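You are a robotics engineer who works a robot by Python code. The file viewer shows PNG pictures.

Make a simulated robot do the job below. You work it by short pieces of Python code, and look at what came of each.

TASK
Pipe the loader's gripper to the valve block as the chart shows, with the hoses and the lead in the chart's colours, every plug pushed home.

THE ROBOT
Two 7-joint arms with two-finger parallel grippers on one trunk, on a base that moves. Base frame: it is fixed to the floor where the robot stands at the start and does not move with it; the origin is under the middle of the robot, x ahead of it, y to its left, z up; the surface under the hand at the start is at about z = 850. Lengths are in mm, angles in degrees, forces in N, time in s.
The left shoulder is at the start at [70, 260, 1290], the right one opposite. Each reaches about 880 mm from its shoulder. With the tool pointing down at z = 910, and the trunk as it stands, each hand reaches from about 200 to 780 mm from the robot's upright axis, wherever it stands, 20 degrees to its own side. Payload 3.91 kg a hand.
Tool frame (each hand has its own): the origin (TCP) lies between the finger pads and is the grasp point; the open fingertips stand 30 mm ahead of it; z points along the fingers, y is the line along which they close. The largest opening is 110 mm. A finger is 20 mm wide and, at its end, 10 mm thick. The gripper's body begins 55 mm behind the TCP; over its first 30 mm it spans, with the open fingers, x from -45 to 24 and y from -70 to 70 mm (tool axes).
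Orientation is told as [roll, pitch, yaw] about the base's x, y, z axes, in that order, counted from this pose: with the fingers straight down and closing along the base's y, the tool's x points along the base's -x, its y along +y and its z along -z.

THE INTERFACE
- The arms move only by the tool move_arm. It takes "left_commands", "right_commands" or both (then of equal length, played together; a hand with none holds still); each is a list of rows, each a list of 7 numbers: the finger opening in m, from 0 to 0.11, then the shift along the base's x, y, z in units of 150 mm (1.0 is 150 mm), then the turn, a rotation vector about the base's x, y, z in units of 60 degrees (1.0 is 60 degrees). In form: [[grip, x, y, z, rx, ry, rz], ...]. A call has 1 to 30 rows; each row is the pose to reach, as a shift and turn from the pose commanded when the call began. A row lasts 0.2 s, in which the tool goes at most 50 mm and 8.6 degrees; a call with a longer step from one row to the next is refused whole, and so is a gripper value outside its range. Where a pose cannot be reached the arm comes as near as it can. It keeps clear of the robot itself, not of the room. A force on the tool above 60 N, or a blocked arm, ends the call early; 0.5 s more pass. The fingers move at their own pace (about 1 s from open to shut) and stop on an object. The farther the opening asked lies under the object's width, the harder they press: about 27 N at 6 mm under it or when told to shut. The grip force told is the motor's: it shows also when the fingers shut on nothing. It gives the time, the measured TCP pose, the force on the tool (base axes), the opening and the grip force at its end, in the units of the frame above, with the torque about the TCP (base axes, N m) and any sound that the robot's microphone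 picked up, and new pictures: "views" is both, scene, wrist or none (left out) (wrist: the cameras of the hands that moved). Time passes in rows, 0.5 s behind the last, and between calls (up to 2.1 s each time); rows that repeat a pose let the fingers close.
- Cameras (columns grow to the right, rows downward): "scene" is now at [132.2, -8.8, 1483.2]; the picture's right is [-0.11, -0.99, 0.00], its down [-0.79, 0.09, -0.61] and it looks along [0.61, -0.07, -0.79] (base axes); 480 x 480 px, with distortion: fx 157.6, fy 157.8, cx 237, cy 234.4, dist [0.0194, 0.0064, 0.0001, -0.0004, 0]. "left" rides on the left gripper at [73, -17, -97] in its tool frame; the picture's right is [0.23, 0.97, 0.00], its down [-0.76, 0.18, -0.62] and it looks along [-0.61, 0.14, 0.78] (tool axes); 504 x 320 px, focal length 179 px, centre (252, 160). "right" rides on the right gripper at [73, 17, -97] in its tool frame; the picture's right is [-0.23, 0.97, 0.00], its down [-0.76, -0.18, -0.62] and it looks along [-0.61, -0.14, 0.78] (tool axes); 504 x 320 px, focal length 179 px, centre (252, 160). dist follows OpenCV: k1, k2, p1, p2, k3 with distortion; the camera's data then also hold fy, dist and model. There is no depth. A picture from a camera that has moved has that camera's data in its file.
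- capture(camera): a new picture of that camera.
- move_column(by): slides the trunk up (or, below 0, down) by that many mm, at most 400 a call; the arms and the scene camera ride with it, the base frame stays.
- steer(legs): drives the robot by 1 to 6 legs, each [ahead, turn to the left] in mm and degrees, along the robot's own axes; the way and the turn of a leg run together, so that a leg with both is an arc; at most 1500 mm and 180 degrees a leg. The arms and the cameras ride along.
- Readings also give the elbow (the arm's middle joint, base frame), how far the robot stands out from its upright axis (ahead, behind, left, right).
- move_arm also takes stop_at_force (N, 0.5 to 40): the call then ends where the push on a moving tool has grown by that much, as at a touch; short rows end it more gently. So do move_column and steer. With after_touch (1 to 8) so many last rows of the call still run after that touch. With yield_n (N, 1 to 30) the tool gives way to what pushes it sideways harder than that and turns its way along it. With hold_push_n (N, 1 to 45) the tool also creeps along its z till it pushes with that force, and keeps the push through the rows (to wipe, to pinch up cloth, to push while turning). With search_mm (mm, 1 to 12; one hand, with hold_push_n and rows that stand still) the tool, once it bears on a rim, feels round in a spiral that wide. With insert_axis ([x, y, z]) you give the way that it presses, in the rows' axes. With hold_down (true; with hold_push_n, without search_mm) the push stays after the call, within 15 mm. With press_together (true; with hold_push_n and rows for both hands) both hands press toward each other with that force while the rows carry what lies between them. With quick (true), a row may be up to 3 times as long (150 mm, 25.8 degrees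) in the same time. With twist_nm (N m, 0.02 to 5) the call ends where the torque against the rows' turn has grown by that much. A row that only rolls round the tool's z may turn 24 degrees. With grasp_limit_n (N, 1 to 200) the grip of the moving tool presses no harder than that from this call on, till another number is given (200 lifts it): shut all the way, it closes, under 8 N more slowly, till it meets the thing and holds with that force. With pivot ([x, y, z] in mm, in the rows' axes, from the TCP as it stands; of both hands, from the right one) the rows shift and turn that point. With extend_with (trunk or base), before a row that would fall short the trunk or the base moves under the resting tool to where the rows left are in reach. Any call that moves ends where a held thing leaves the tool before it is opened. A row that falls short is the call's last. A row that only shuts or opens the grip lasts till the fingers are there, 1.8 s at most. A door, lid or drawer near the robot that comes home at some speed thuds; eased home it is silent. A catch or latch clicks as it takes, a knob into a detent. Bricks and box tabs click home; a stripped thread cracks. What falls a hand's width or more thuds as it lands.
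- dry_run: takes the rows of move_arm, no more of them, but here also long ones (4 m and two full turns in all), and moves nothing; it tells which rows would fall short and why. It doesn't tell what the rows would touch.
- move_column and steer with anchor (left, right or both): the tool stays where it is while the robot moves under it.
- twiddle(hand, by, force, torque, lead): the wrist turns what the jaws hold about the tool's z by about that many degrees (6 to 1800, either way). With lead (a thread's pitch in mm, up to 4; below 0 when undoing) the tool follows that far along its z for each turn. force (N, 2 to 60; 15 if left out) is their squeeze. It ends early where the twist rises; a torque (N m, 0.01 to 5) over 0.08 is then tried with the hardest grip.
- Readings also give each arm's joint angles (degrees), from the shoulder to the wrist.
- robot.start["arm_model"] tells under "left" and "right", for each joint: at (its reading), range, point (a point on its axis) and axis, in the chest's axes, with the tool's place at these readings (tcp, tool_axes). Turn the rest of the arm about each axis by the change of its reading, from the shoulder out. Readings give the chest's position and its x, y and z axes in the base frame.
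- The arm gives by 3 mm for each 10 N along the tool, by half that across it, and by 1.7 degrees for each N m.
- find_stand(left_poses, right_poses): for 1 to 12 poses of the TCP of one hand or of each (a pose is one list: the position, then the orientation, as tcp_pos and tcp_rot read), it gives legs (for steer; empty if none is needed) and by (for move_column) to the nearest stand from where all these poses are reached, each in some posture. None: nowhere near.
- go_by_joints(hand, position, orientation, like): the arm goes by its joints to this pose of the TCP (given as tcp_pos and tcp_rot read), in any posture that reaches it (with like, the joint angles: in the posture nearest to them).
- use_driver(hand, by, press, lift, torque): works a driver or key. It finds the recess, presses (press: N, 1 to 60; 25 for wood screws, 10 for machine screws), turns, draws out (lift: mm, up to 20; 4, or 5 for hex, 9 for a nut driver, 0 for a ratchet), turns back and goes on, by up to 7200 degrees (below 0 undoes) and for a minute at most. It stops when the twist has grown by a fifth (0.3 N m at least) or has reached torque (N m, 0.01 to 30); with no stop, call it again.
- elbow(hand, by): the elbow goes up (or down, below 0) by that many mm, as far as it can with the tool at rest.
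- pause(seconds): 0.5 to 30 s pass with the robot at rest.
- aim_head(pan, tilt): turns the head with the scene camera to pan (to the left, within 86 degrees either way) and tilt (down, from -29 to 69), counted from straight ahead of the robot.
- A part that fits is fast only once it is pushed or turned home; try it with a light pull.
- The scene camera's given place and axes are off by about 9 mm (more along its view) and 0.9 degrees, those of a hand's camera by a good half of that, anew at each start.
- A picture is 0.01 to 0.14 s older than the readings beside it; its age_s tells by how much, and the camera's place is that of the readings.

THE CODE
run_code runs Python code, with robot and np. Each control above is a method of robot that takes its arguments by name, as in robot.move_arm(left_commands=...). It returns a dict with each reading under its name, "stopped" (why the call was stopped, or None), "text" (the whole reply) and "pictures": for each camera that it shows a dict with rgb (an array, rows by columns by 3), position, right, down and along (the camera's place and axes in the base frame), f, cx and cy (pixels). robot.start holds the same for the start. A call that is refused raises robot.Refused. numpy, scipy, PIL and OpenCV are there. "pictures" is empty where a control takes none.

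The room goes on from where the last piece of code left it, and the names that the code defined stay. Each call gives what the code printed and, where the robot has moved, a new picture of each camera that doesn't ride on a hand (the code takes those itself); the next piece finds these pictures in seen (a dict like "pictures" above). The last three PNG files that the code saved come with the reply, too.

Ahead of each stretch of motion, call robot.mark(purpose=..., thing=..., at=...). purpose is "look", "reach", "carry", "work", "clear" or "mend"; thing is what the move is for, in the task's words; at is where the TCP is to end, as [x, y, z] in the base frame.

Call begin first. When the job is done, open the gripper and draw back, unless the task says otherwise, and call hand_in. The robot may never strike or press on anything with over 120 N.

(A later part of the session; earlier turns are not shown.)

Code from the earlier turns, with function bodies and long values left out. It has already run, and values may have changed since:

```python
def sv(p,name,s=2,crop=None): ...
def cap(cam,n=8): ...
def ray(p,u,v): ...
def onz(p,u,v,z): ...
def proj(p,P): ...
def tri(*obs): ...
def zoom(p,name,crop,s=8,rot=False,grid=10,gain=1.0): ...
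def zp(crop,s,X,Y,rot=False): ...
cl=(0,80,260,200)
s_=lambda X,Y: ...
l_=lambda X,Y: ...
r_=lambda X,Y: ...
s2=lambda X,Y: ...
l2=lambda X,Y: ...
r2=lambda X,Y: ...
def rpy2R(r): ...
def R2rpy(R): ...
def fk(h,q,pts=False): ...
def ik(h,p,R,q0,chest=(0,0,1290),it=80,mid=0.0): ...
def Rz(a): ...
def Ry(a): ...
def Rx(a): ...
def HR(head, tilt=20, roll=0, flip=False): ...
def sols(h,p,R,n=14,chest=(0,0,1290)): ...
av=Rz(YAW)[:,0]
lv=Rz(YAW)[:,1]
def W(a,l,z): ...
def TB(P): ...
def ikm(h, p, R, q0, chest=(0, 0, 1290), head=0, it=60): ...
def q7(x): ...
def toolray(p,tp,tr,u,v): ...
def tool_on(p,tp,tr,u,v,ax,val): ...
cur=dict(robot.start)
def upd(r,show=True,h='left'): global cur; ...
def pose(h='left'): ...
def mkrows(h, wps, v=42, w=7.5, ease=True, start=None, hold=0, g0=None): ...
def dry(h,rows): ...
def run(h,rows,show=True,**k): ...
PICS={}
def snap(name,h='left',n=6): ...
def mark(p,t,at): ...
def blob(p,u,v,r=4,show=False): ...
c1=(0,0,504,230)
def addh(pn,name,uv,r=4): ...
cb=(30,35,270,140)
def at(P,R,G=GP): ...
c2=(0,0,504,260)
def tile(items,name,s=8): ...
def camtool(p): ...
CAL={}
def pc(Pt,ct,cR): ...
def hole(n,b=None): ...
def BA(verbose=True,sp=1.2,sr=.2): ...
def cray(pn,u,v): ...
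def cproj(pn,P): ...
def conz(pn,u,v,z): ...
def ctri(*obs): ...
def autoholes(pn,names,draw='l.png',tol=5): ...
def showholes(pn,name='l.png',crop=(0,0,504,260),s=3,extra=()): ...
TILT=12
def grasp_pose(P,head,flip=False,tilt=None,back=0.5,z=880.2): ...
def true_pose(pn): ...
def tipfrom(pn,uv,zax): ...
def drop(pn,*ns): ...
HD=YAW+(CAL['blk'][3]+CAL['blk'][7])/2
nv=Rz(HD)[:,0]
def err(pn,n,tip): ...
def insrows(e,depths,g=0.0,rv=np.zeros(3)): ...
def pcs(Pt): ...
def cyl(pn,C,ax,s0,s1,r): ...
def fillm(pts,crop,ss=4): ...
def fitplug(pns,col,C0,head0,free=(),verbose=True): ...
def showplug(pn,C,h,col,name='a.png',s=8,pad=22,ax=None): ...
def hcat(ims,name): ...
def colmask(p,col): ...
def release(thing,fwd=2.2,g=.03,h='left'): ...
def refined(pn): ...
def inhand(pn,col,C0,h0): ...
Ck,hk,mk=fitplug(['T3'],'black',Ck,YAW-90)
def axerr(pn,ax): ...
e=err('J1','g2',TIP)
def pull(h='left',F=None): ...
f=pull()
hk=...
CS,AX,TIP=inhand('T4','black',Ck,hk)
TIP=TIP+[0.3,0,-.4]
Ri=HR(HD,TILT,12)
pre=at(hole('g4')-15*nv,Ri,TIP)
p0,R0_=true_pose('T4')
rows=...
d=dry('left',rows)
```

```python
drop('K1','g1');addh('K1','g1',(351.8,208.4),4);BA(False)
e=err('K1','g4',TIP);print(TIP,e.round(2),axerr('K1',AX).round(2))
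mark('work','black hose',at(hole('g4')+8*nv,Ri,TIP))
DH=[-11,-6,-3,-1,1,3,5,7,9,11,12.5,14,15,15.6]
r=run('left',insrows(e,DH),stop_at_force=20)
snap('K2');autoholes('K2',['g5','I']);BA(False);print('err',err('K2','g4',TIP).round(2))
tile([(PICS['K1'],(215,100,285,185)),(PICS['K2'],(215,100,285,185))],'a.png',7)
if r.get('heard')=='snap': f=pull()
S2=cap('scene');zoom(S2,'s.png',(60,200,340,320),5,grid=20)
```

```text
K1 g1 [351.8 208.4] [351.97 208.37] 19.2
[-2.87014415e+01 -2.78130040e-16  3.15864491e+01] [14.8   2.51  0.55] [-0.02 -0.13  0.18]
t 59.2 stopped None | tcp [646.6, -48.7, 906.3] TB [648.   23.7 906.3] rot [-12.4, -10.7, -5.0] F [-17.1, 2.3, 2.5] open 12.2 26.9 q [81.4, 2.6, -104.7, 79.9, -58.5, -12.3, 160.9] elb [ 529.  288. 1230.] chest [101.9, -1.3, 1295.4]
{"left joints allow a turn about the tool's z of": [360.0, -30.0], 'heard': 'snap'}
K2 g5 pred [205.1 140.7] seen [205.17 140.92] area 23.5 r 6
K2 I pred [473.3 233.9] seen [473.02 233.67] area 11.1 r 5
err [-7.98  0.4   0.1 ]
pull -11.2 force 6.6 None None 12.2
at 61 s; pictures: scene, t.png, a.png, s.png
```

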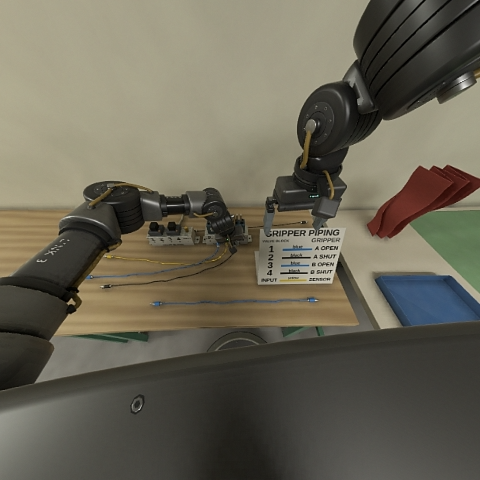

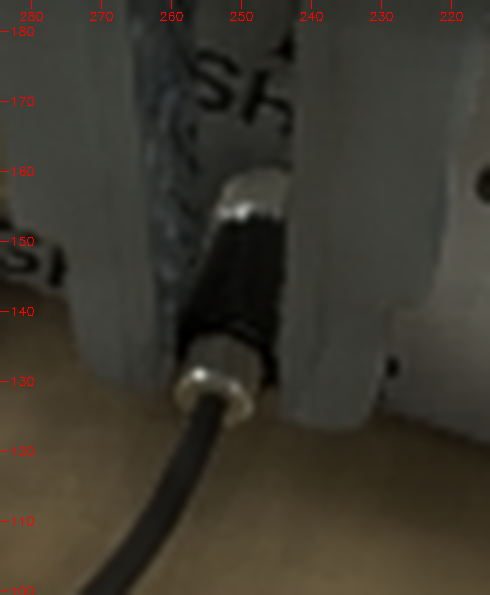

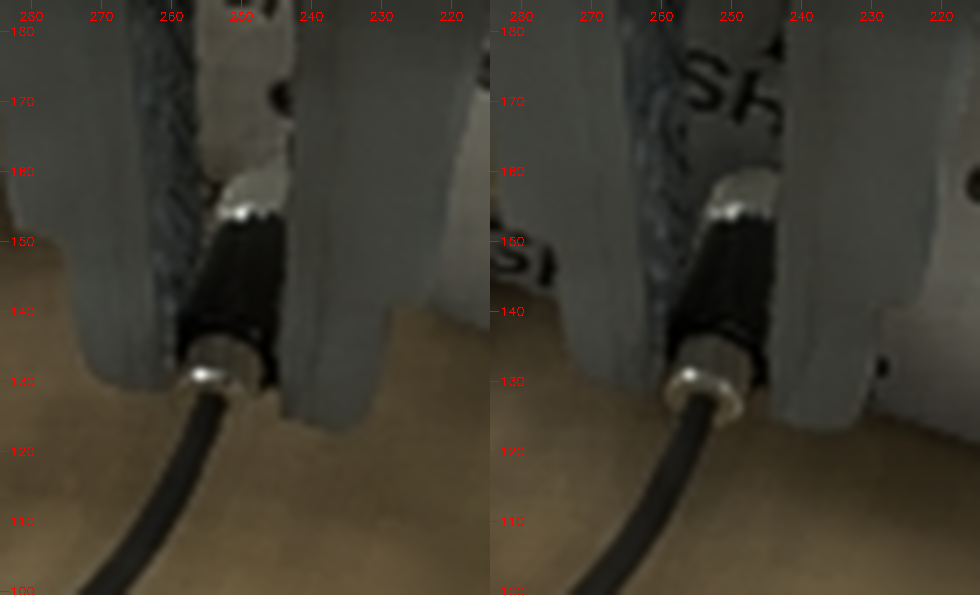

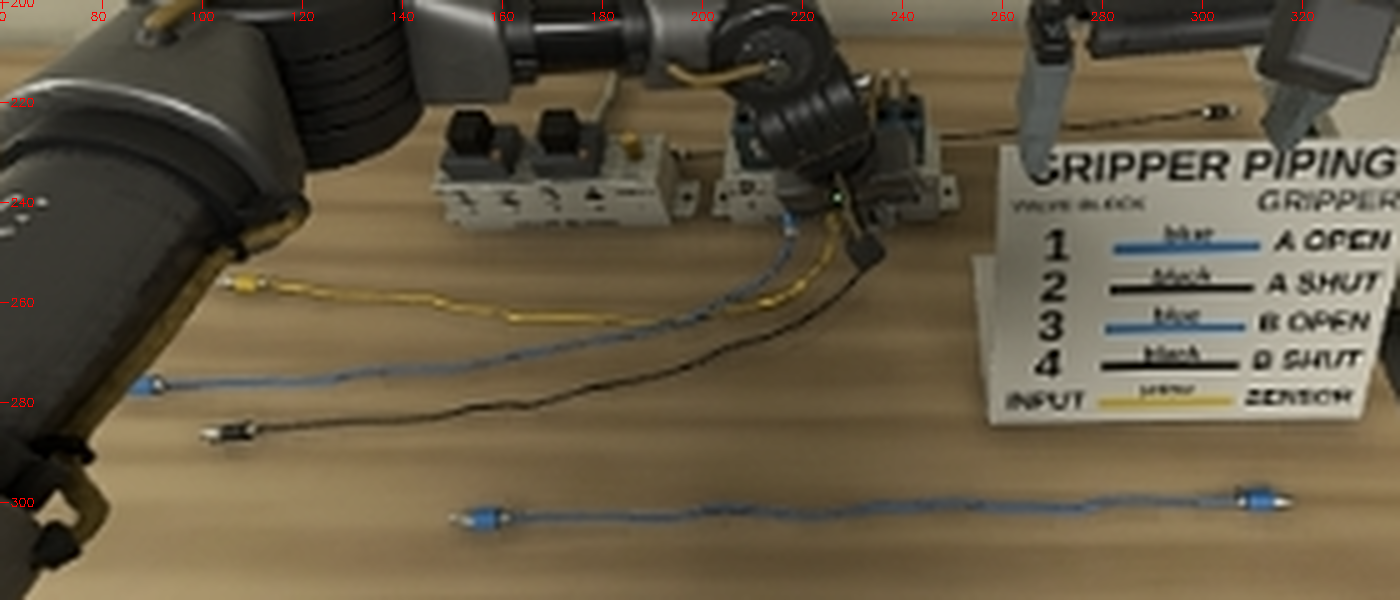

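```python
for nm,o in {'tube end':[('V1',*zp(c1,3,418,103,True)),('L1',*zp(c1,3,909,131,True))],
 'silencer top':[('V1',*zp(c1,3,427,180,True)),('L0',*zp(cl,6,534,234,True))],
 'sol2 top right front':[('V1',*zp(c1,3,250,147,True)),('L1',*zp(c1,3,916,283,True))],
 'sol2 top right back':[('V1',*zp(c1,3,276,112,True)),('L1',*zp(c1,3,923,263,True))],
 'sol2 base right back':[('V1',*zp(c1,3,357,168,True)),('L1',*zp(c1,3,935,282,True))],
 }.items():
    P,e=ctri(*o);print(nm,TB(P).round(1),e)
# tube line: intersect L1 rays with plane of V1 tube pixels
o1,d1=cray('V1',*zp(c1,3,385,205,True));_,d2=cray('V1',*zp(c1,3,405,165,True));n_=np.cross(d1,d2)
for XY in[(872,262),(885,232),(897,195)]:
    o,d=cray('L1',*zp(c1,3,*XY,True));print('tube',TB(o+d*((o1-o)@n_)/(d@n_)).round())
print('hidden right plug',TB(conz('K1',*zp(c2,3,1466,393,True),856.8)).round(1))
for pn,XY in[('I1',(130,356)),('I1',(250,328)),('K1',(1010,265)),('K1',(1200,328))]: print('hose',TB(conz(pn,*zp(c2,3,*XY,True),852.5)).round(1))
ch=np.array(cur['chest position'])
for a_,t_,cz in[(770,12,1290),(770,5,1290),(770,12,1230),(770,5,1230),(770,12,1170),(770,5,1170)]:
    p,R=grasp_pose(W(a_,231,857),HD+90,True,t_)
    q,e,m,P=ikm('left',p,R,q7(40),np.array([104,-1.5,cz]),-2);print(a_,t_,cz,round(e,1),round(m),q.round(),TB(P[3]).round())
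print(robot.find_stand(left_poses=[[*grasp_pose(W(770,231,857),HD+90,True,8)[0],*R2rpy(HR(HD+90,8,0,True))]])['text'])
zoom(PICS['I1'],'a.png',(400,90,504,180),9,rot=True,gain=1.3)
```

```text
tube end [968.8 305.7 879.6] [array([ 0.5, -0.4]), array([-0.4,  0.2])]
silencer top [707.6 239.  945.6] [array([ 0.2, -0.3]), array([-0.1,  0.1])]
sol2 top right front [707.7 287.4 964.9] [array([-1.3,  1.1]), array([ 0.6, -0.4])]
sol2 top right back [723.8 284.6 970.2] [array([-0.3,  0.3]), array([ 0.2, -0.1])]
sol2 base right back [729.8 268.9 942.2] [array([ 0.1, -0.1]), array([-0.1,  0. ])]
tube [801. 315. 845.]
tube [836. 309. 854.]
tube [884. 305. 860.]
hidden right plug [ 800.2 -362.   856.8]
hose [766.  191.5 852.5]
hose [764.1 161.8 852.5]
hose [778.9 -96.8 852.5]
hose [ 780.8 -202.5  852.5]
770 12 1290 7.4 0 [  80.  -12. -147.   21.  -61.   35.   43.] [ 516.  206. 1203.]
770 5 1290 0.7 0 [  81.   -9. -147.   22.  -56.   41.   44.] [ 520.  224. 1207.]
770 12 1230 0.1 0 [  88.  -11. -147.   29.  -64.   38.   44.] [ 526.  212. 1194.]
770 5 1230 0.0 10 [  90.   -5. -137.   33.  -64.   34.   42.] [ 531.  247. 1206.]
770 12 1170 0.0 5 [  96.   -9. -142.   36.  -69.   37.   43.] [ 529.  225. 1186.]
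770 5 1170 0.0 14 [  97.   -3. -133.   39.  -68.   33.   41.] [ 532.  260. 1193.]
legs: [[150.0, 0.0]]
by: 0.0
at 61 s; pictures: scene, a.png
```

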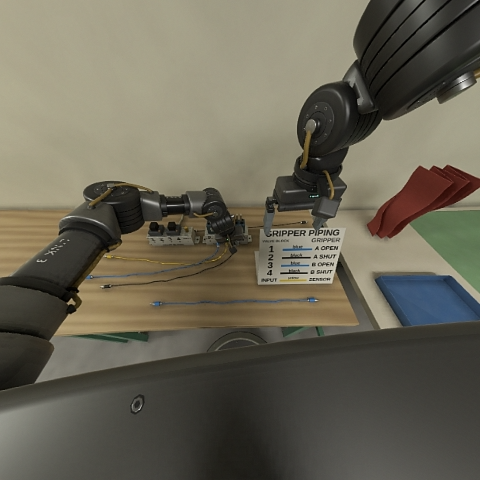

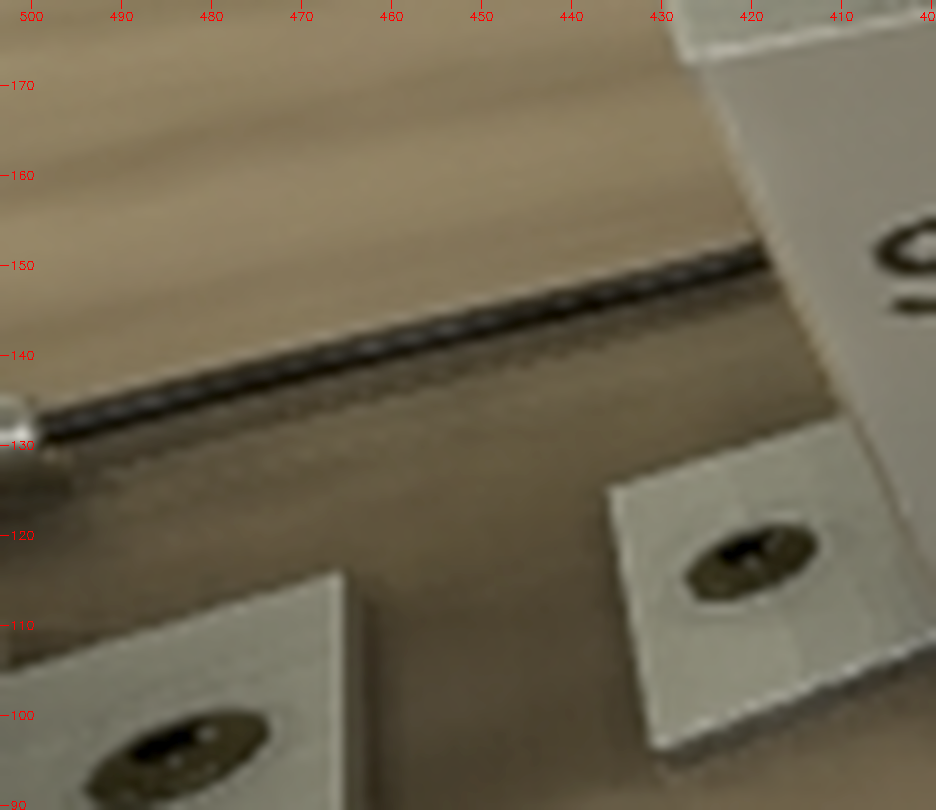

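```python
release('black hose',fwd=f*.35,g=.026)
p0,R0_=pose()
pgH,RgH=grasp_pose(W(768,231,857),HD+93,True,8,back=1.0,z=880.8)
mark('reach','second black hose',pgH)
rows=mkrows('left',[(p0-nv*10+R0_@[0,0,-24],R0_,.026),(W(628,90,1000),HR(HD-30,6,4),.026),(W(690,195,1058),HR(HD-70,-4),.026),(np.r_[pgH[:2],1058],RgH,.026)],v=36,w=7.5)
d=dry('left',rows)
if 'every row' in d['text']:
    r=run('left',rows)
    r=upd(robot.move_column(by=-90))
    snap('H1');showholes('H1',crop=(0,0,504,260))
```

```text
15 rows: every row is in reach
t 64.9 stopped None | tcp [787.5, 142.0, 1059.7] TB [ 766.8  228.9 1059.7] rot [-0.1, 7.9, -94.0] F [0.2, 0.4, 0.1] open 26.2 0.2 q [103.6, -4.8, -137.4, 43.3, -70.6, 38.5, 46.0] elb [ 529.  253. 1360.] chest [105.0, -1.0, 1291.8]
{"left joints allow a turn about the tool's z of": [230.0, -140.0]}
t 66.6 stopped None | tcp [787.7, 141.4, 970.5] TB [767.  228.3 970.5] rot [0.0, 7.9, -93.9] F [0.6, -0.1, 0.3] open 26.2 0.0 q [104.0, -4.9, -139.1, 44.9, -68.3, 39.3, 48.2] elb [ 527.  250. 1275.] chest [104.9, -1.5, 1205.2]
at 67 s; pictures: scene, l.png
```

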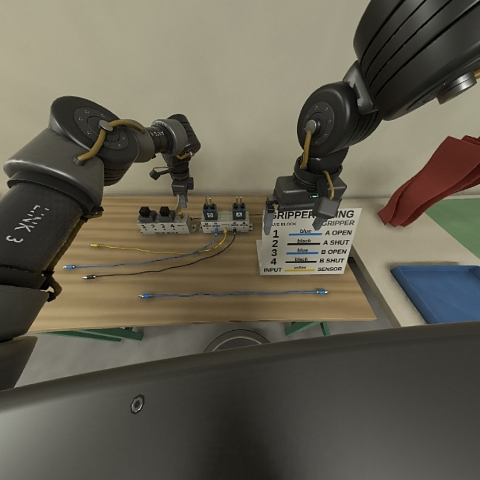

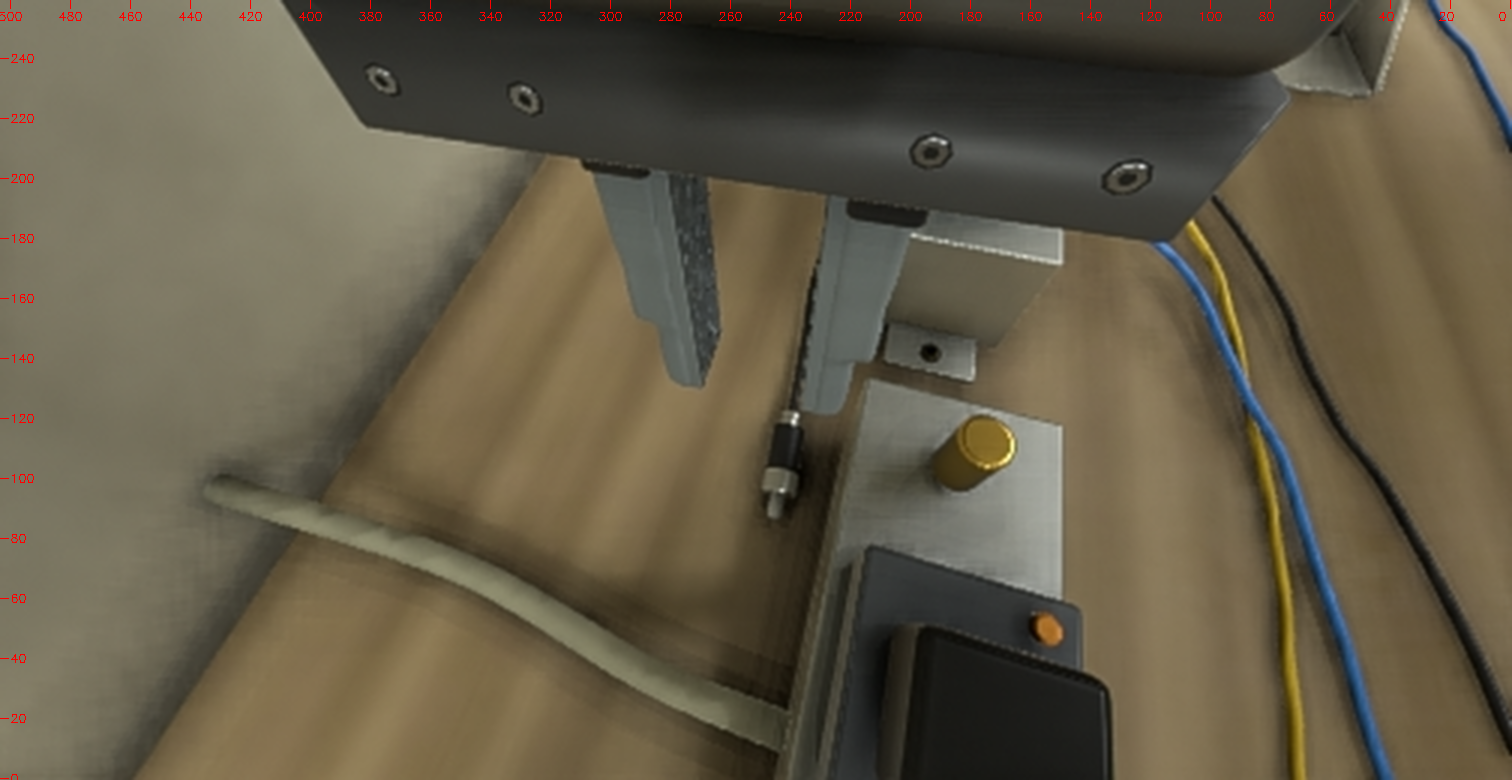

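```python
CH,hH,m=fitplug(['H1'],'black',W(761,231,857),HD+93)
showplug('H1',CH,hH,'black','a.png',10,pad=28)
for nm,XY,z in[('v back right top',(869,380),918),('v front right top',(1062,427),918),('v back edge',(843,540),918),('v back edge2',(800,770),918),('g front left top',(1062,264),918),('screw',(930,353),854),('v back bottom',(838,470),850),('v back bottom2',(810,600),850)]:
    print(nm,TB(conz('H1',*zp(c2,3,*XY,True),z)).round(1))
tp,tR=true_pose('H1');print(TB(tp))
def tool_pt(u,v,ax,val):
    d=CAL['cR']@np.array([(u-251.5)/179.1,(v-159.5)/179.1,1]);o=CAL['ct'];return o+d*(val-o[ax])/d[ax]
for nm,XY in {'R tip outer':(848,408),'R step in':(853,363),'R step out':(872,361),'R base out':(912,228),'L step out':(638,318),'L step in':(657,323),'L base out':(595,176),'L tip out':(668,378)}.items():
    print(nm,tool_pt(*zp(c2,3,*XY,True),0,9.5).round(1))
zoom(PICS['H1'],'b.png',(190,75,320,210),7,rot=True,gain=1.2)
```

```text
black [758.3 226.5 856.8] head 83.8 {'L': 19.5, 'r': 6.45, 'tip': 26.8, 'z': 856.8} cost 0.294
v back right top [735.4 217.  918. ]
v front right top [676.6 217.4 918. ]
v back edge [734.5 265.9 918. ]
v back edge2 [734.9 316.8 918. ]
g front left top [676.  155.3 918. ]
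screw [706.  168.4 854. ]
v back bottom [736.4 230.  850. ]
v back bottom2 [737.3 279.7 850. ]
[767.02928291 228.32286167 970.5       ]
R tip outer [  9.5 -25.   22.7]
R step in [  9.5 -23.4   1.8]
R step out [  9.5 -27.3  -0.4]
R base out [  9.5 -27.2 -40.4]
L step out [ 9.5 27.3  0.3]
L step in [ 9.5 22.7  0.8]
L base out [  9.5  27.5 -41.2]
L tip out [ 9.5 23.5 26.5]
at 67 s; pictures: a.png, b.png
```

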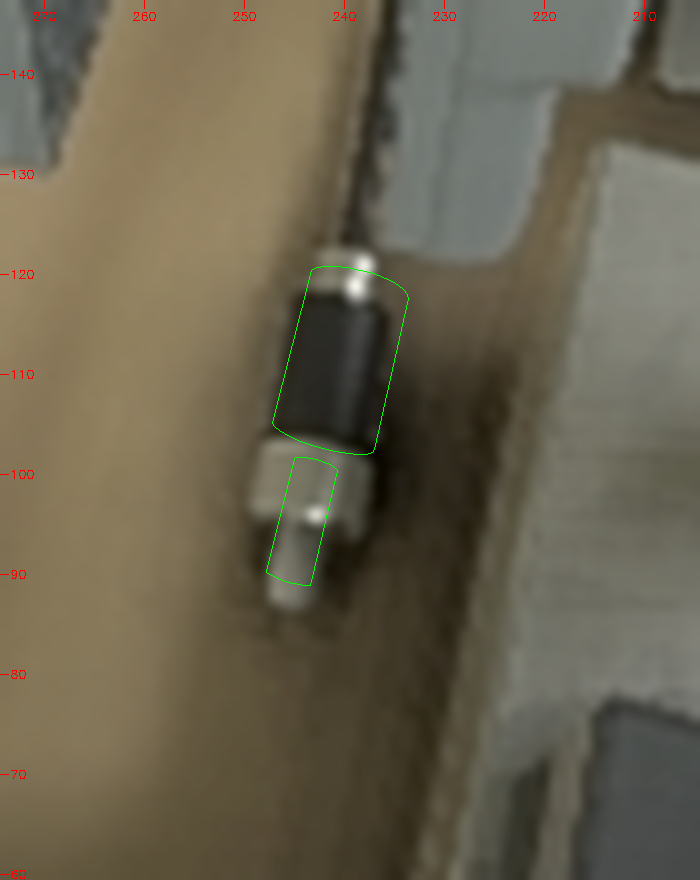

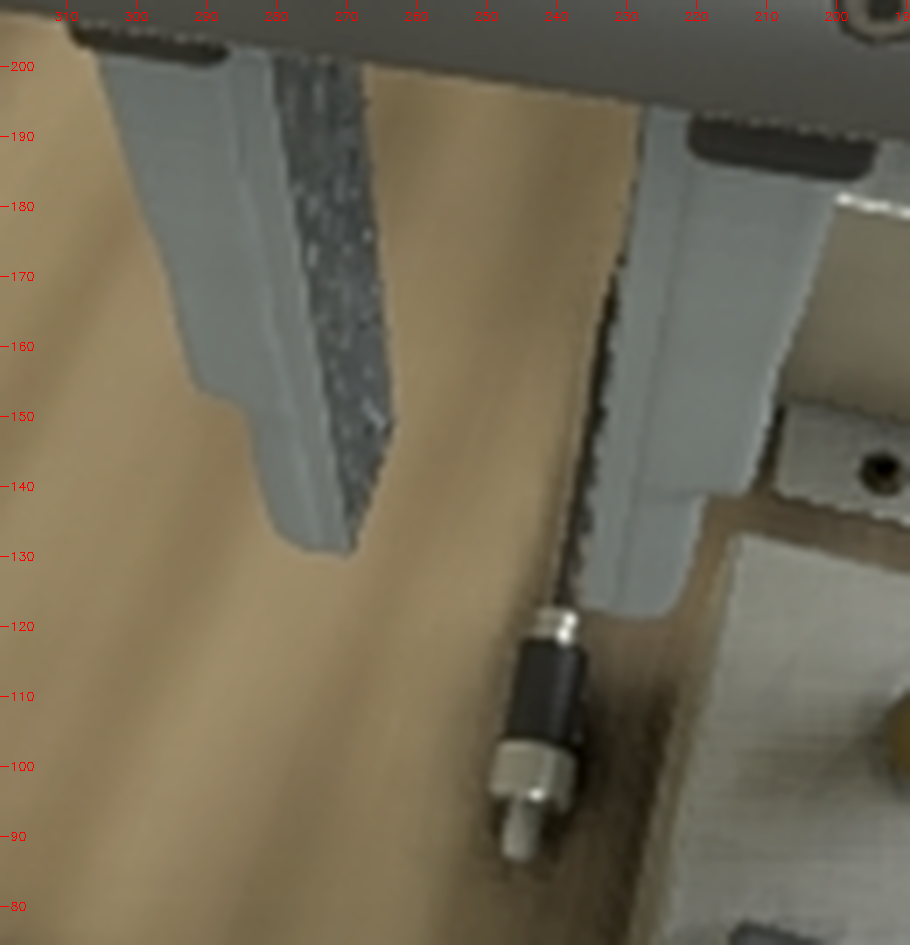

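```python
cH=(190,75,320,210)
PT=conz('H1',*zp(cH,7,518,858,True),856.8);PF=conz('H1',*zp(cH,7,557,610,True),856.8);PSf=conz('H1',*zp(cH,7,538,742,True),856.8+6)
print(TB(PT).round(1),TB(PF).round(1),TB(PSf).round(1))
hH=np.degrees(np.arctan2(*(PT-PF)[[1,0]]));CH=PT-Rz(hH)[:,0]*28.0;print(hH,TB(CH))
hH=HD+91
pgH,RgH=grasp_pose(CH+av*(11-7.2),hH,True,8,back=1.5,z=881.0)
RgH=HR(hH,8,-1.5,True);pgH=pgH+av*24*np.sin(np.radians(1.5))
print(TB(pgH),TB(RgH[:,2]))
rows=mkrows('left',[(pgH+[0,0,62],RgH,.022),(pgH+[0,0,44],RgH,.022)],v=12)
d=dry('left',rows)
r=run('left',rows)
snap('H2');showholes('H2');zoom(PICS['H2'],'b.png',(180,75,300,195),8,rot=True,gain=1.2)
```

```text
[757.2 256.2 856.8] [761.  212.6 856.8] [758.3 238.2 862.8]
88.60340976594291 [759.67772097 228.31777143 856.8       ]
[764.12429274 223.44482586 881.        ] [-0.02644538  0.13907464 -0.98992873]
6 rows: every row is in reach
t 68.3 stopped None | tcp [784.1, 136.4, 924.2] TB [764.  223.  924.2] rot [-1.3, 7.8, -96.6] F [0.0, -0.3, 0.0] open 22.1 0.0 q [98.5, -6.2, -139.0, 40.4, -68.1, 37.8, 44.6] elb [ 530.  243. 1239.] chest [105.1, -1.2, 1204.5]
{"left joints allow a turn about the tool's z of": [220.0, -150.0]}
at 68 s; pictures: scene, l.png, b.png
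```

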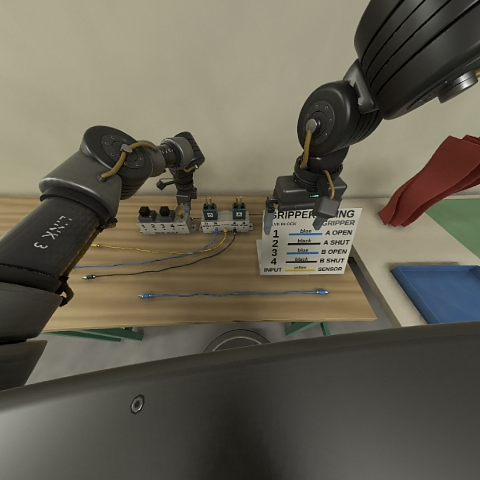

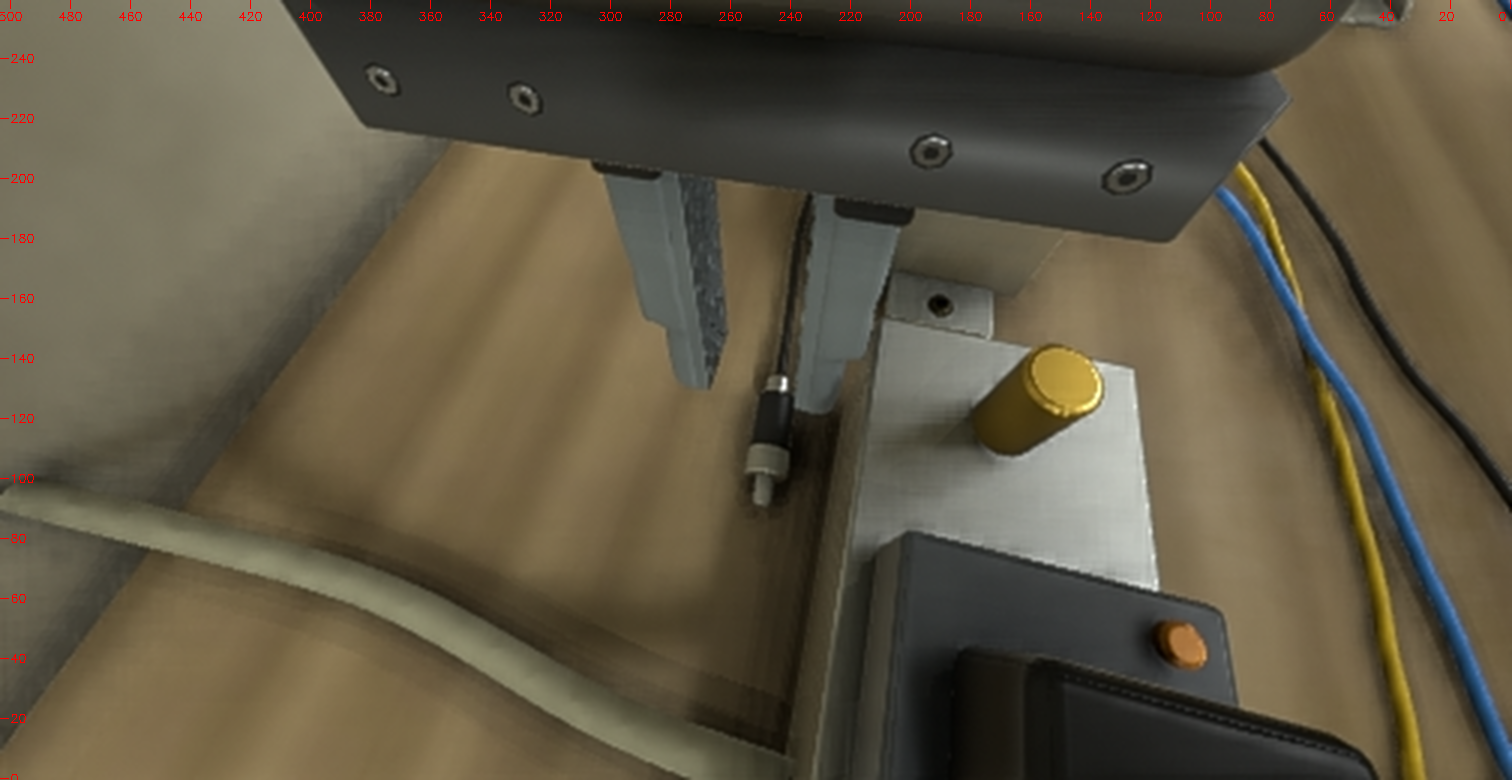

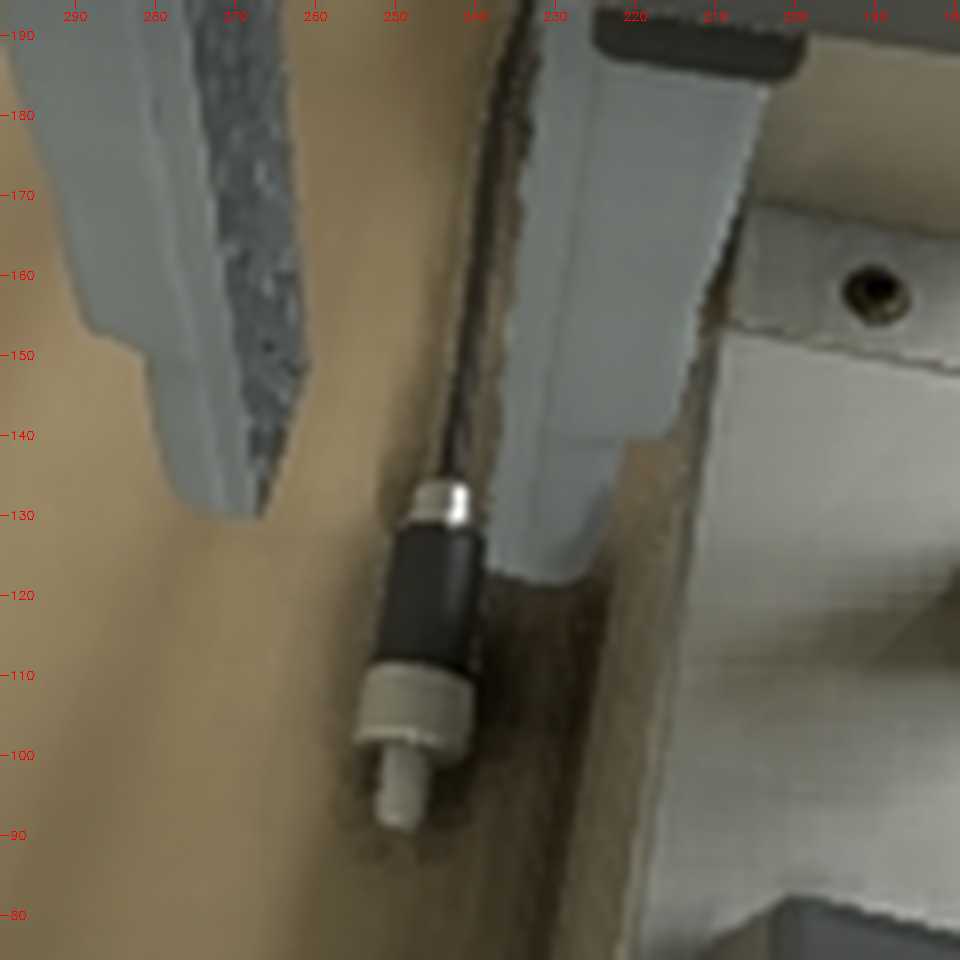

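```python
cH2=(180,75,300,195)
P,e=ctri(('H1',*zp(c2,3,988,441,True)),('H2',*zp(c2,3,1066,379,True)),('V1',*zp(c1,3,427,180,True)));print('sil top',TB(P).round(1),e)
zs=P[2]
for XY in[(1028,375),(1103,385),(1066,345),(1068,417)]: print(TB(conz('H2',*zp(c2,3,*XY,True),zs)).round(1))
for nm,XY,z in[('back top',(720,330),918),('back top2',(648,900),918),('back bottom',(600,680),850),('sleeve near',(482,590),857),('sleeve far',(388,590),857),('collar near',(473,715),857),('tip',(398,828),856.8),('ferr',(444,482),856.8),('sleeve front',(420,664),863)]:
    print(nm,TB(conz('H2',*zp(cH2,8,*XY,True),z)).round(1))
tp,tR=true_pose('H2')
for nm,q in {'pad tip':(0,-11,28),'pad tip f':(10,-11,30),'step':(10,-25.4,0),'bar corner':(24,-48,-55),'bar corner2':(10,-48,-55)}.items(): print(nm,TB(tp+tR@np.array(q)).round(1))
for X,Y in[(342,540),(222,680)]: print(tool_pt(X/3-.5,Y/3-.5,0,24).round(1))
for X,Y in[(1143,642),(1235,790)]: print(tool_pt(X/3-.5,Y/3-.5,0,24).round(1))
```

```text
sil top [706.1 238.3 946.8] [array([-0.4, -0. ]), array([ 0.6, -0. ]), array([0., 0.])]
[712.2 238.9 946.8]
[699.7 238.  946.8]
[705.4 231.4 946.8]
[705.9 245.2 946.8]
back top [734.7 216.3 918. ]
back top2 [734.7 266.4 918. ]
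back bottom [735.7 230.9 850. ]
sleeve near [752.6 224.9 857. ]
sleeve far [764.4 227.6 857. ]
collar near [750.7 240.6 857. ]
tip [756.8 255.4 856.8]
ferr [760.4 211.4 856.8]
sleeve front [758.1 237.6 863. ]
pad tip [752.4 226.8 896.7]
pad tip f [752.4 236.9 896.1]
step [738.7 232.9 926.1]
bar corner [717.3 239.3 983. ]
bar corner2 [717.3 225.4 981.1]
[ 24.  -52.8 -57.6]
[ 24.  -52.9 -74.9]
[ 24.   53.  -54.8]
[ 24.   52.1 -74.9]
at 68 s; pictures: none, as the robot has not moved
```

```python
GQ=np.array([0,0,24.5])
g0=tp+tR@GQ;print(TB(g0))
Rf=HR(HD+92,11,-2.5,True)
g1=g0.copy();g1+=lv*(-1.0)+av*(-.3)
def pz(g,R,z): p=at(g,R,GQ);p[2]=z;return p
wps=[(pz(g1,Rf,908),Rf,.022),(pz(g1,Rf,892),Rf,.022),(pz(g1+av*2,Rf,885.5),Rf,.022),(pz(g1+av*2,Rf,881.6),Rf,.022)]
rows=mkrows('left',wps,v=3.5,w=1.0)
d=dry('left',rows)
if 'every row' in d['text']:
    r=run('left',rows,stop_at_force=5)
    snap('H3');showholes('H3');zoom(PICS['H3'],'b.png',(190,85,300,195),8,rot=True,gain=1.2)
```

```text
[763.46483031 226.2788296  899.93292564]
15 rows: left hand would fall short: row 12, 14, 15 (row 12: joint 3 at its end (1 is at the shoulder); short by 4.0 mm and 0.0 degrees; another posture of the arm reaches the last pose; with extend_with the robot looks for a place from which the rows are in reach)
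at 68 s; pictures: scene
```

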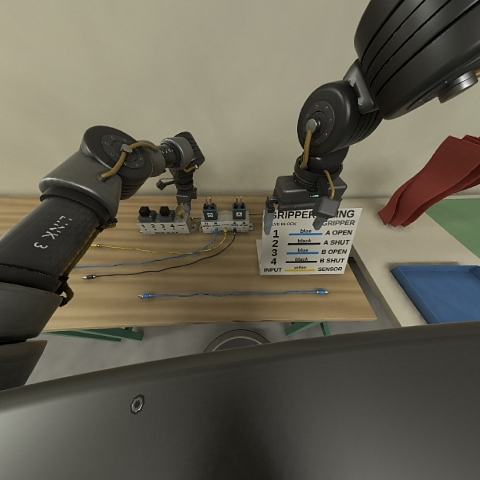

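```python
ch=np.array(cur['chest position']);qc=cur['left_joint angles']
for t_,ro in[(11,-2.5),(9.5,-2.5),(8,-2.5),(8,-3)]:
    Rf=HR(HD+92,t_,ro,True)
    for dz in(0,-25):
        q,e,m,P=ikm('left',pz(g1+av*2,Rf,881.6),Rf,qc,ch+[0,0,dz],-1.9);print(t_,ro,dz,round(e,1),round(m,1),q.round())
    wps=[(pz(g1,Rf,908),Rf,.022),(pz(g1,Rf,892),Rf,.022),(pz(g1+av*2,Rf,885.5),Rf,.022),(pz(g1+av*2,Rf,881.6),Rf,.022)]
    dry('left',mkrows('left',wps,v=3.5,w=1.0))
    print('  corner',[TB(wps[-1][0]+Rf@np.array(q)).round(1) for q in[(24,-52.9,-57.5),(10,-52.9,-55)]])
```

```text
11 -2.5 0 2.1 0.0 [  90.  -13. -147.   26.  -69.   43.   41.]
11 -2.5 -25 0.8 0.0 [  93.  -12. -147.   28.  -71.   44.   41.]
15 rows: left hand would fall short: row 12, 14, 15 (row 12: joint 3 at its end (1 is at the shoulder); short by 4.0 mm and 0.0 degrees; another posture of the arm reaches the last pose; with extend_with the robot looks for a place from which the rows are in reach)
  corner [array([715.9, 232.1, 944.9]), array([715.9, 218.9, 939.8])]
9.5 -2.5 0 0.5 0.0 [  91.  -12. -147.   27.  -68.   44.   42.]
9.5 -2.5 -25 0.1 0.0 [  95.  -10. -147.   34.  -66.   44.   46.]
15 rows: every row is in reach
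  corner [array([715.8, 234.4, 944.5]), array([715.9, 221. , 939.8])]
8 -2.5 0 0.1 0.0 [  93.  -10. -147.   34.  -63.   44.   47.]
8 -2.5 -25 0.0 1.5 [  96.   -9. -145.   36.  -65.   44.   47.]
15 rows: every row is in reach
  corner [array([715.8, 236.6, 944.1]), array([715.8, 223.1, 939.7])]
8 -3 0 0.5 0.0 [  91.  -11. -147.   28.  -67.   45.   43.]
8 -3 -25 0.1 0.0 [  95.  -10. -147.   34.  -65.   46.   46.]
15 rows: every row is in reach
  corner [array([716.5, 236.6, 944.6]), array([716.6, 223.1, 940.1])]
at 68 s; pictures: scene
```

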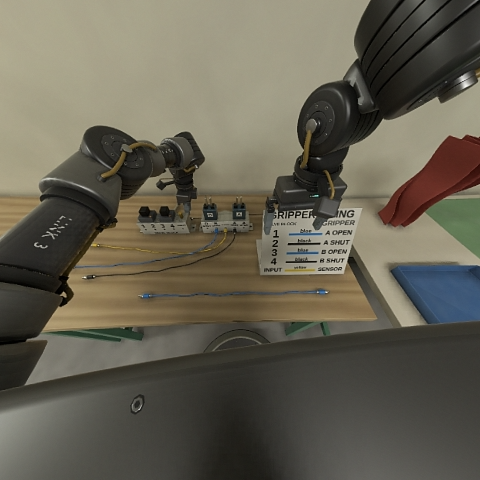

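```python
Rf=HR(HD+92,8,-2.5,True)
wps=[(pz(g1,Rf,908),Rf,.022),(pz(g1,Rf,892),Rf,.022),(pz(g1+av*2,Rf,885.5),Rf,.022),(pz(g1+av*2,Rf,881.3),Rf,.022)]
r=run('left',mkrows('left',wps,v=3.5,w=1.0,hold=2),stop_at_force=5)
snap('H3');showholes('H3');zoom(PICS['H3'],'b.png',(190,85,300,195),8,rot=True,gain=1.2)
```

```text
t 71.9 stopped None | tcp [786.4, 135.3, 880.8] TB [766.4 222.1 880.8] rot [-2.4, 8.4, -95.7] F [0.2, 0.3, 2.2] open 21.7 0.0 q [92.0, -10.4, -146.9, 30.9, -64.8, 43.9, 45.1] elb [ 528.  219. 1190.] chest [104.9, -1.1, 1204.5]
{'left_mean force': [-0.2, 1.13, 2.07], 'right_mean force': [-0.01, 0.32, -0.02], "left joints allow a turn about the tool's z of": [220.0, -130.0]}
at 72 s; pictures: scene, l.png, b.png
```

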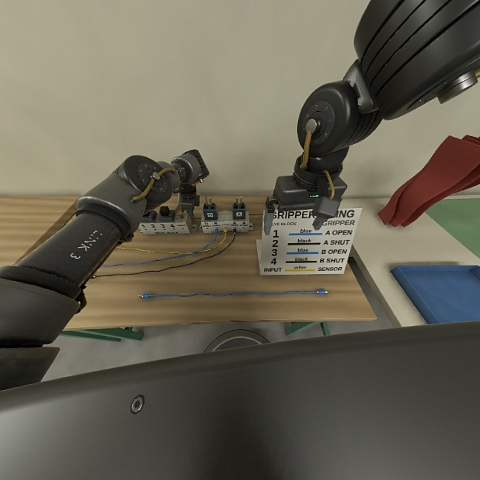

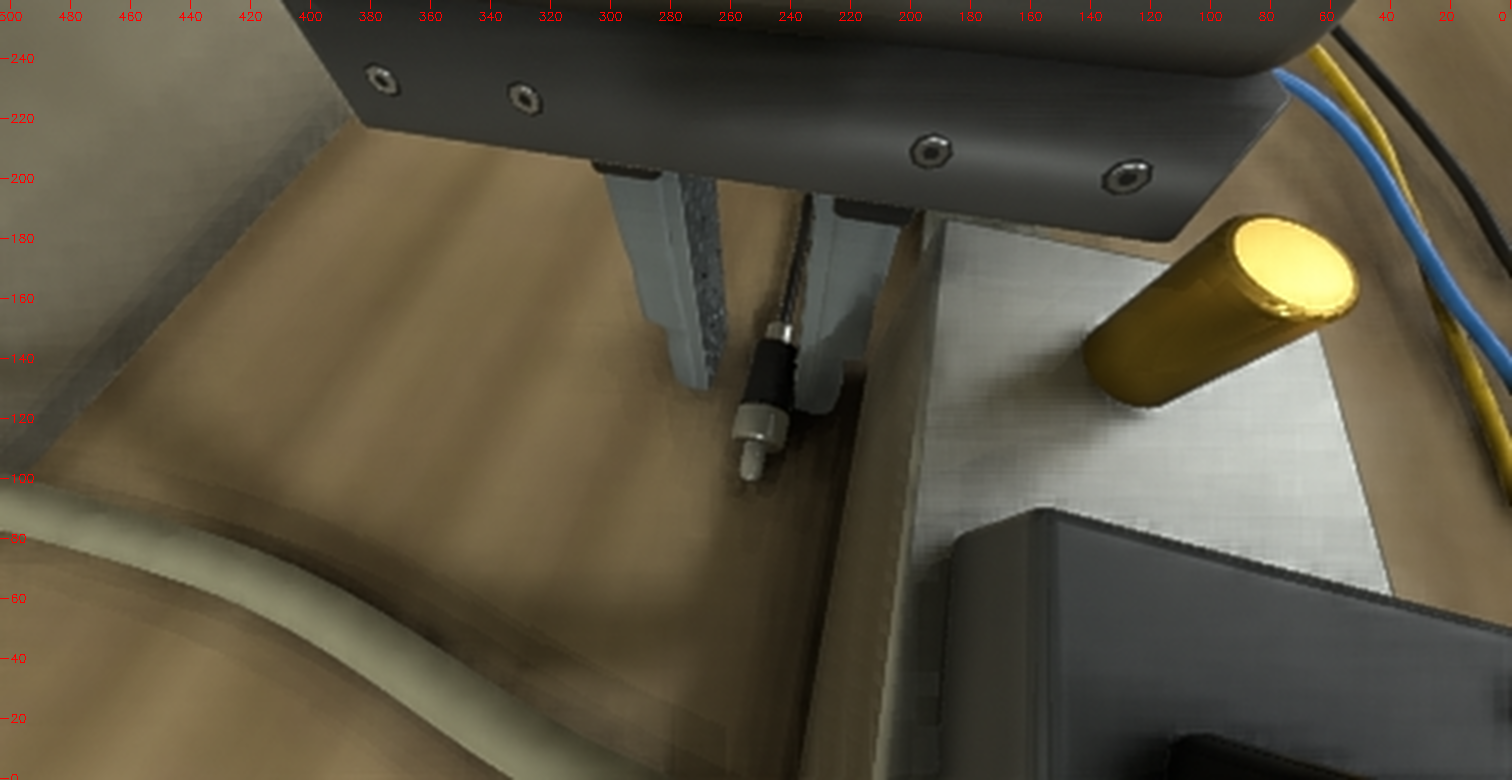

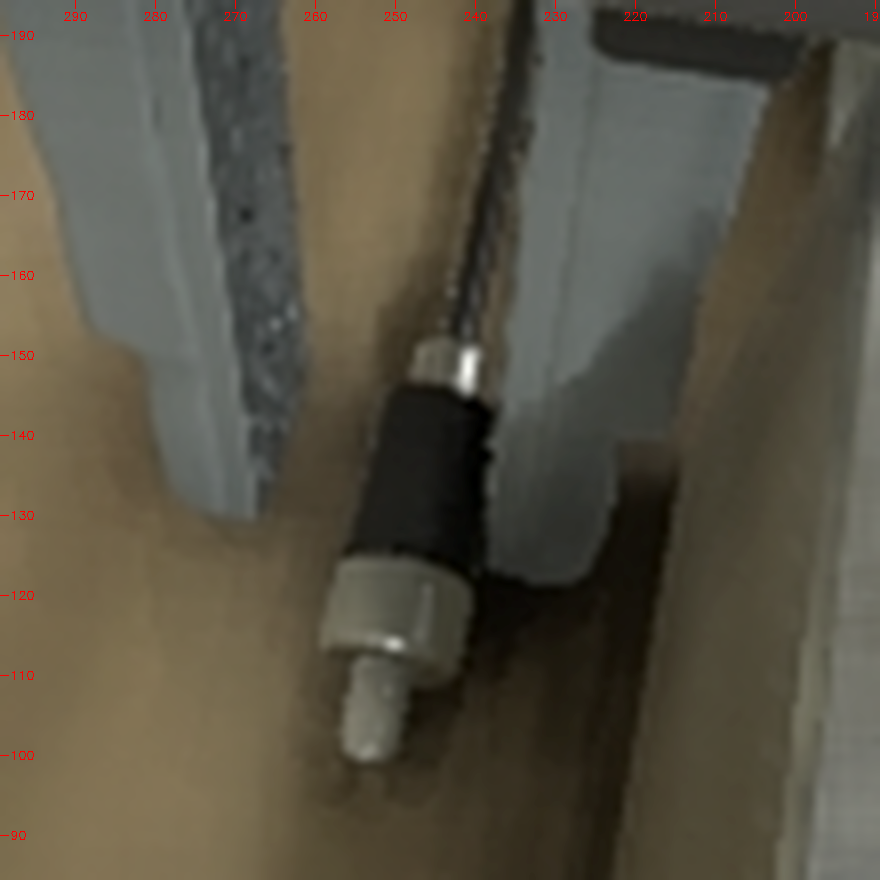

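```python
r=run('left',[[0.0,0,0,0,0,0,0]]*2)
snap('H4');zoom(PICS['H4'],'b.png',(215,90,290,170),10,rot=True,gain=1.2)
for nm,o in {'B left finger top':[('L0',*zp(cl,6,955,195,True)),('L1',*zp(cb,6,1030,78,True))],'B jaw':[('L0',*zp(cl,6,940,250,True)),('L1',*zp(cb,6,1020,150,True))]}.items():
    P,e=ctri(*o);print(nm,TB(P).round(1),e)
p0,R0_=pose()
def FP(a,l,z,hd,t=8,ro=0,g=0.0): 
    R=HR(hd,t,ro,True);return (at(W(a,l,z),R,GQ),R,g)
wA=[(p0+[0,0,30]+av*1,R0_,0),FP(763,205,922,HD+92,8,-1.5),FP(745,192,929,HD+92),FP(660,191,929,HD+95),FP(570,280,940,HD+110),FP(400,540,980,HD+120)]
rows=mkrows('left',wA,v=30,w=6);dry('left',rows)
dry('left',mkrows('left',wA+[FP(270,720,990,HD+120)],v=45,w=8))
```

```text
t 72.9 stopped None | tcp [787.6, 135.4, 881.3] TB [767.6 222.3 881.3] rot [-2.2, 8.4, -95.6] F [1.6, 1.7, 3.1] open 12.1 27.0 q [92.0, -10.4, -146.7, 30.9, -64.8, 43.6, 45.1] elb [ 528.  219. 1190.] chest [105.0, -1.3, 1204.5]
{'left_mean force': [0.46, 0.54, 2.46], 'right_mean force': [0.11, -0.15, 0.12], "left joints allow a turn about the tool's z of": [220.0, -130.0]}
B left finger top [ 715.8  115.1 1009.1] [array([-0.,  0.]), array([ 0., -0.])]
B jaw [ 692.8  119.  1003.1] [array([-0.3,  0. ]), array([ 0.4, -0. ])]
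23 rows: left hand would fall short: row 22, 23 (row 22: joint 3, 5 at its end (1 is at the shoulder); short by 3.0 mm and 0.0 degrees; another posture of the arm reaches the last pose; with extend_with the robot looks for a place from which the rows are in reach)
21 rows: left hand would fall short: row 15, 16, 17, 18, 19, 20, 21 (row 15: joint 3, 5 at its end (1 is at the shoulder); short by 19.0 mm and 1.0 degrees; another posture of the arm reaches the last pose; with extend_with the robot looks for a place from which the rows are in reach)
at 73 s; pictures: scene, b.png
```

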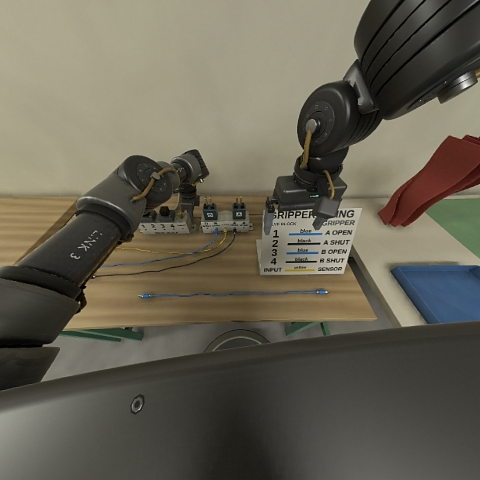

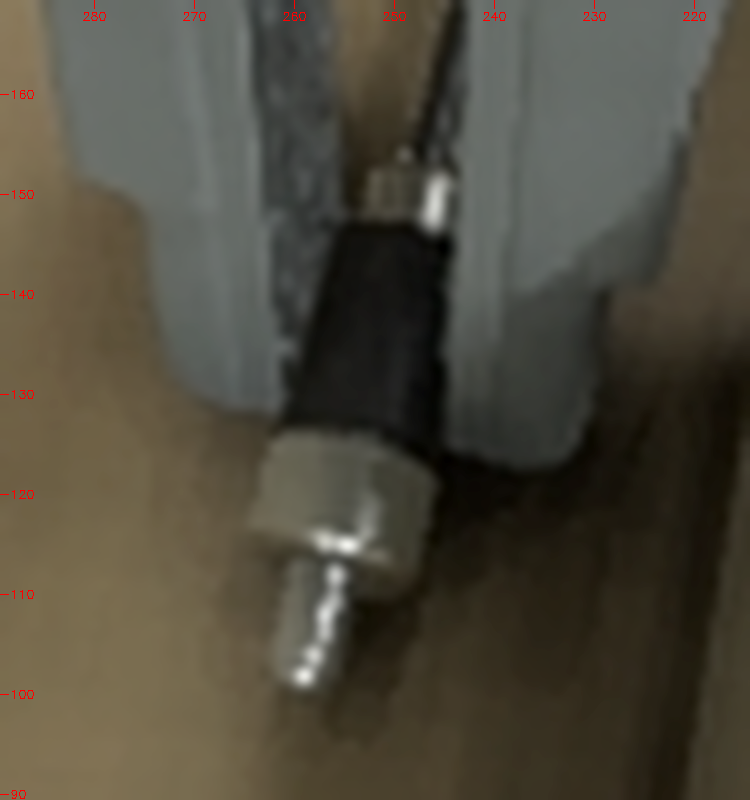

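```python
ch=np.array(cur['chest position'])
for pos in[(400,540,980),(270,720,990),(320,750,980)]:
  for hd,t_ in[(90,0),(60,0),(90,-10),(60,8),(110,-15)]:
    p,R,_=FP(*pos,HD+hd,t_);q,e,m,P=ikm('left',p,R,[100,50,-125,110,-70,-20,70],ch,-1.9);print(pos,hd,t_,round(e,1),round(m),q.round(),TB(P[3]).round())
```

```text
(400, 540, 980) 90 0 13.7 0 [ 149.   75. -147.  126.  -84.   11.   39.] [ 205.  642. 1286.]
(400, 540, 980) 60 0 13.7 0 [ 149.   75. -147.  126.  -84.   11.    9.] [ 205.  642. 1286.]
(400, 540, 980) 90 -10 16.7 0 [ 150.   80. -147.  118.  -84.   18.   30.] [ 189.  648. 1264.]
(400, 540, 980) 60 8 14.6 0 [ 148.   74. -147.  133.  -84.    3.   17.] [ 211.  640. 1294.]
(400, 540, 980) 110 -15 24.0 0 [ 153.   84. -147.  117.  -84.   18.   46.] [ 172.  653. 1240.]
(270, 720, 990) 90 0 0.0 24 [ 18. 123. -51. 105. -54.  23.  -3.] [  87.  600. 1390.]
(270, 720, 990) 60 0 0.0 24 [ 18. 123. -51. 105. -54.  23. -33.] [  87.  600. 1390.]
(270, 720, 990) 90 -10 0.0 25 [ 12. 122. -51.  96. -53.  38.  -8.] [ 109.  606. 1385.]
(270, 720, 990) 60 8 0.0 23 [ 28. 124. -56. 112. -54.  12. -30.] [  53.  596. 1380.]
(270, 720, 990) 110 -15 0.0 26 [ 18. 121. -55.  93. -52.  42.   8.] [  91.  610. 1372.]
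(320, 750, 980) 90 0 0.0 27 [  3. 120. -39.  94. -52.  27.  -3.] [ 142.  614. 1375.]
(320, 750, 980) 60 0 0.0 27 [  3. 120. -39.  94. -52.  27. -33.] [ 142.  614. 1375.]
(320, 750, 980) 90 -10 81.6 0 [ 128.   79. -147.   52.  -84.   28.  -36.] [ 212.  649. 1240.]
(320, 750, 980) 60 8 0.0 28 [ 14. 119. -45. 102. -52.  15. -31.] [ 107.  614. 1370.]
(320, 750, 980) 110 -15 0.0 31 [  1. 116. -41.  81. -50.  47.   8.] [ 148.  624. 1355.]
at 73 s; pictures: none, as the robot has not moved
```

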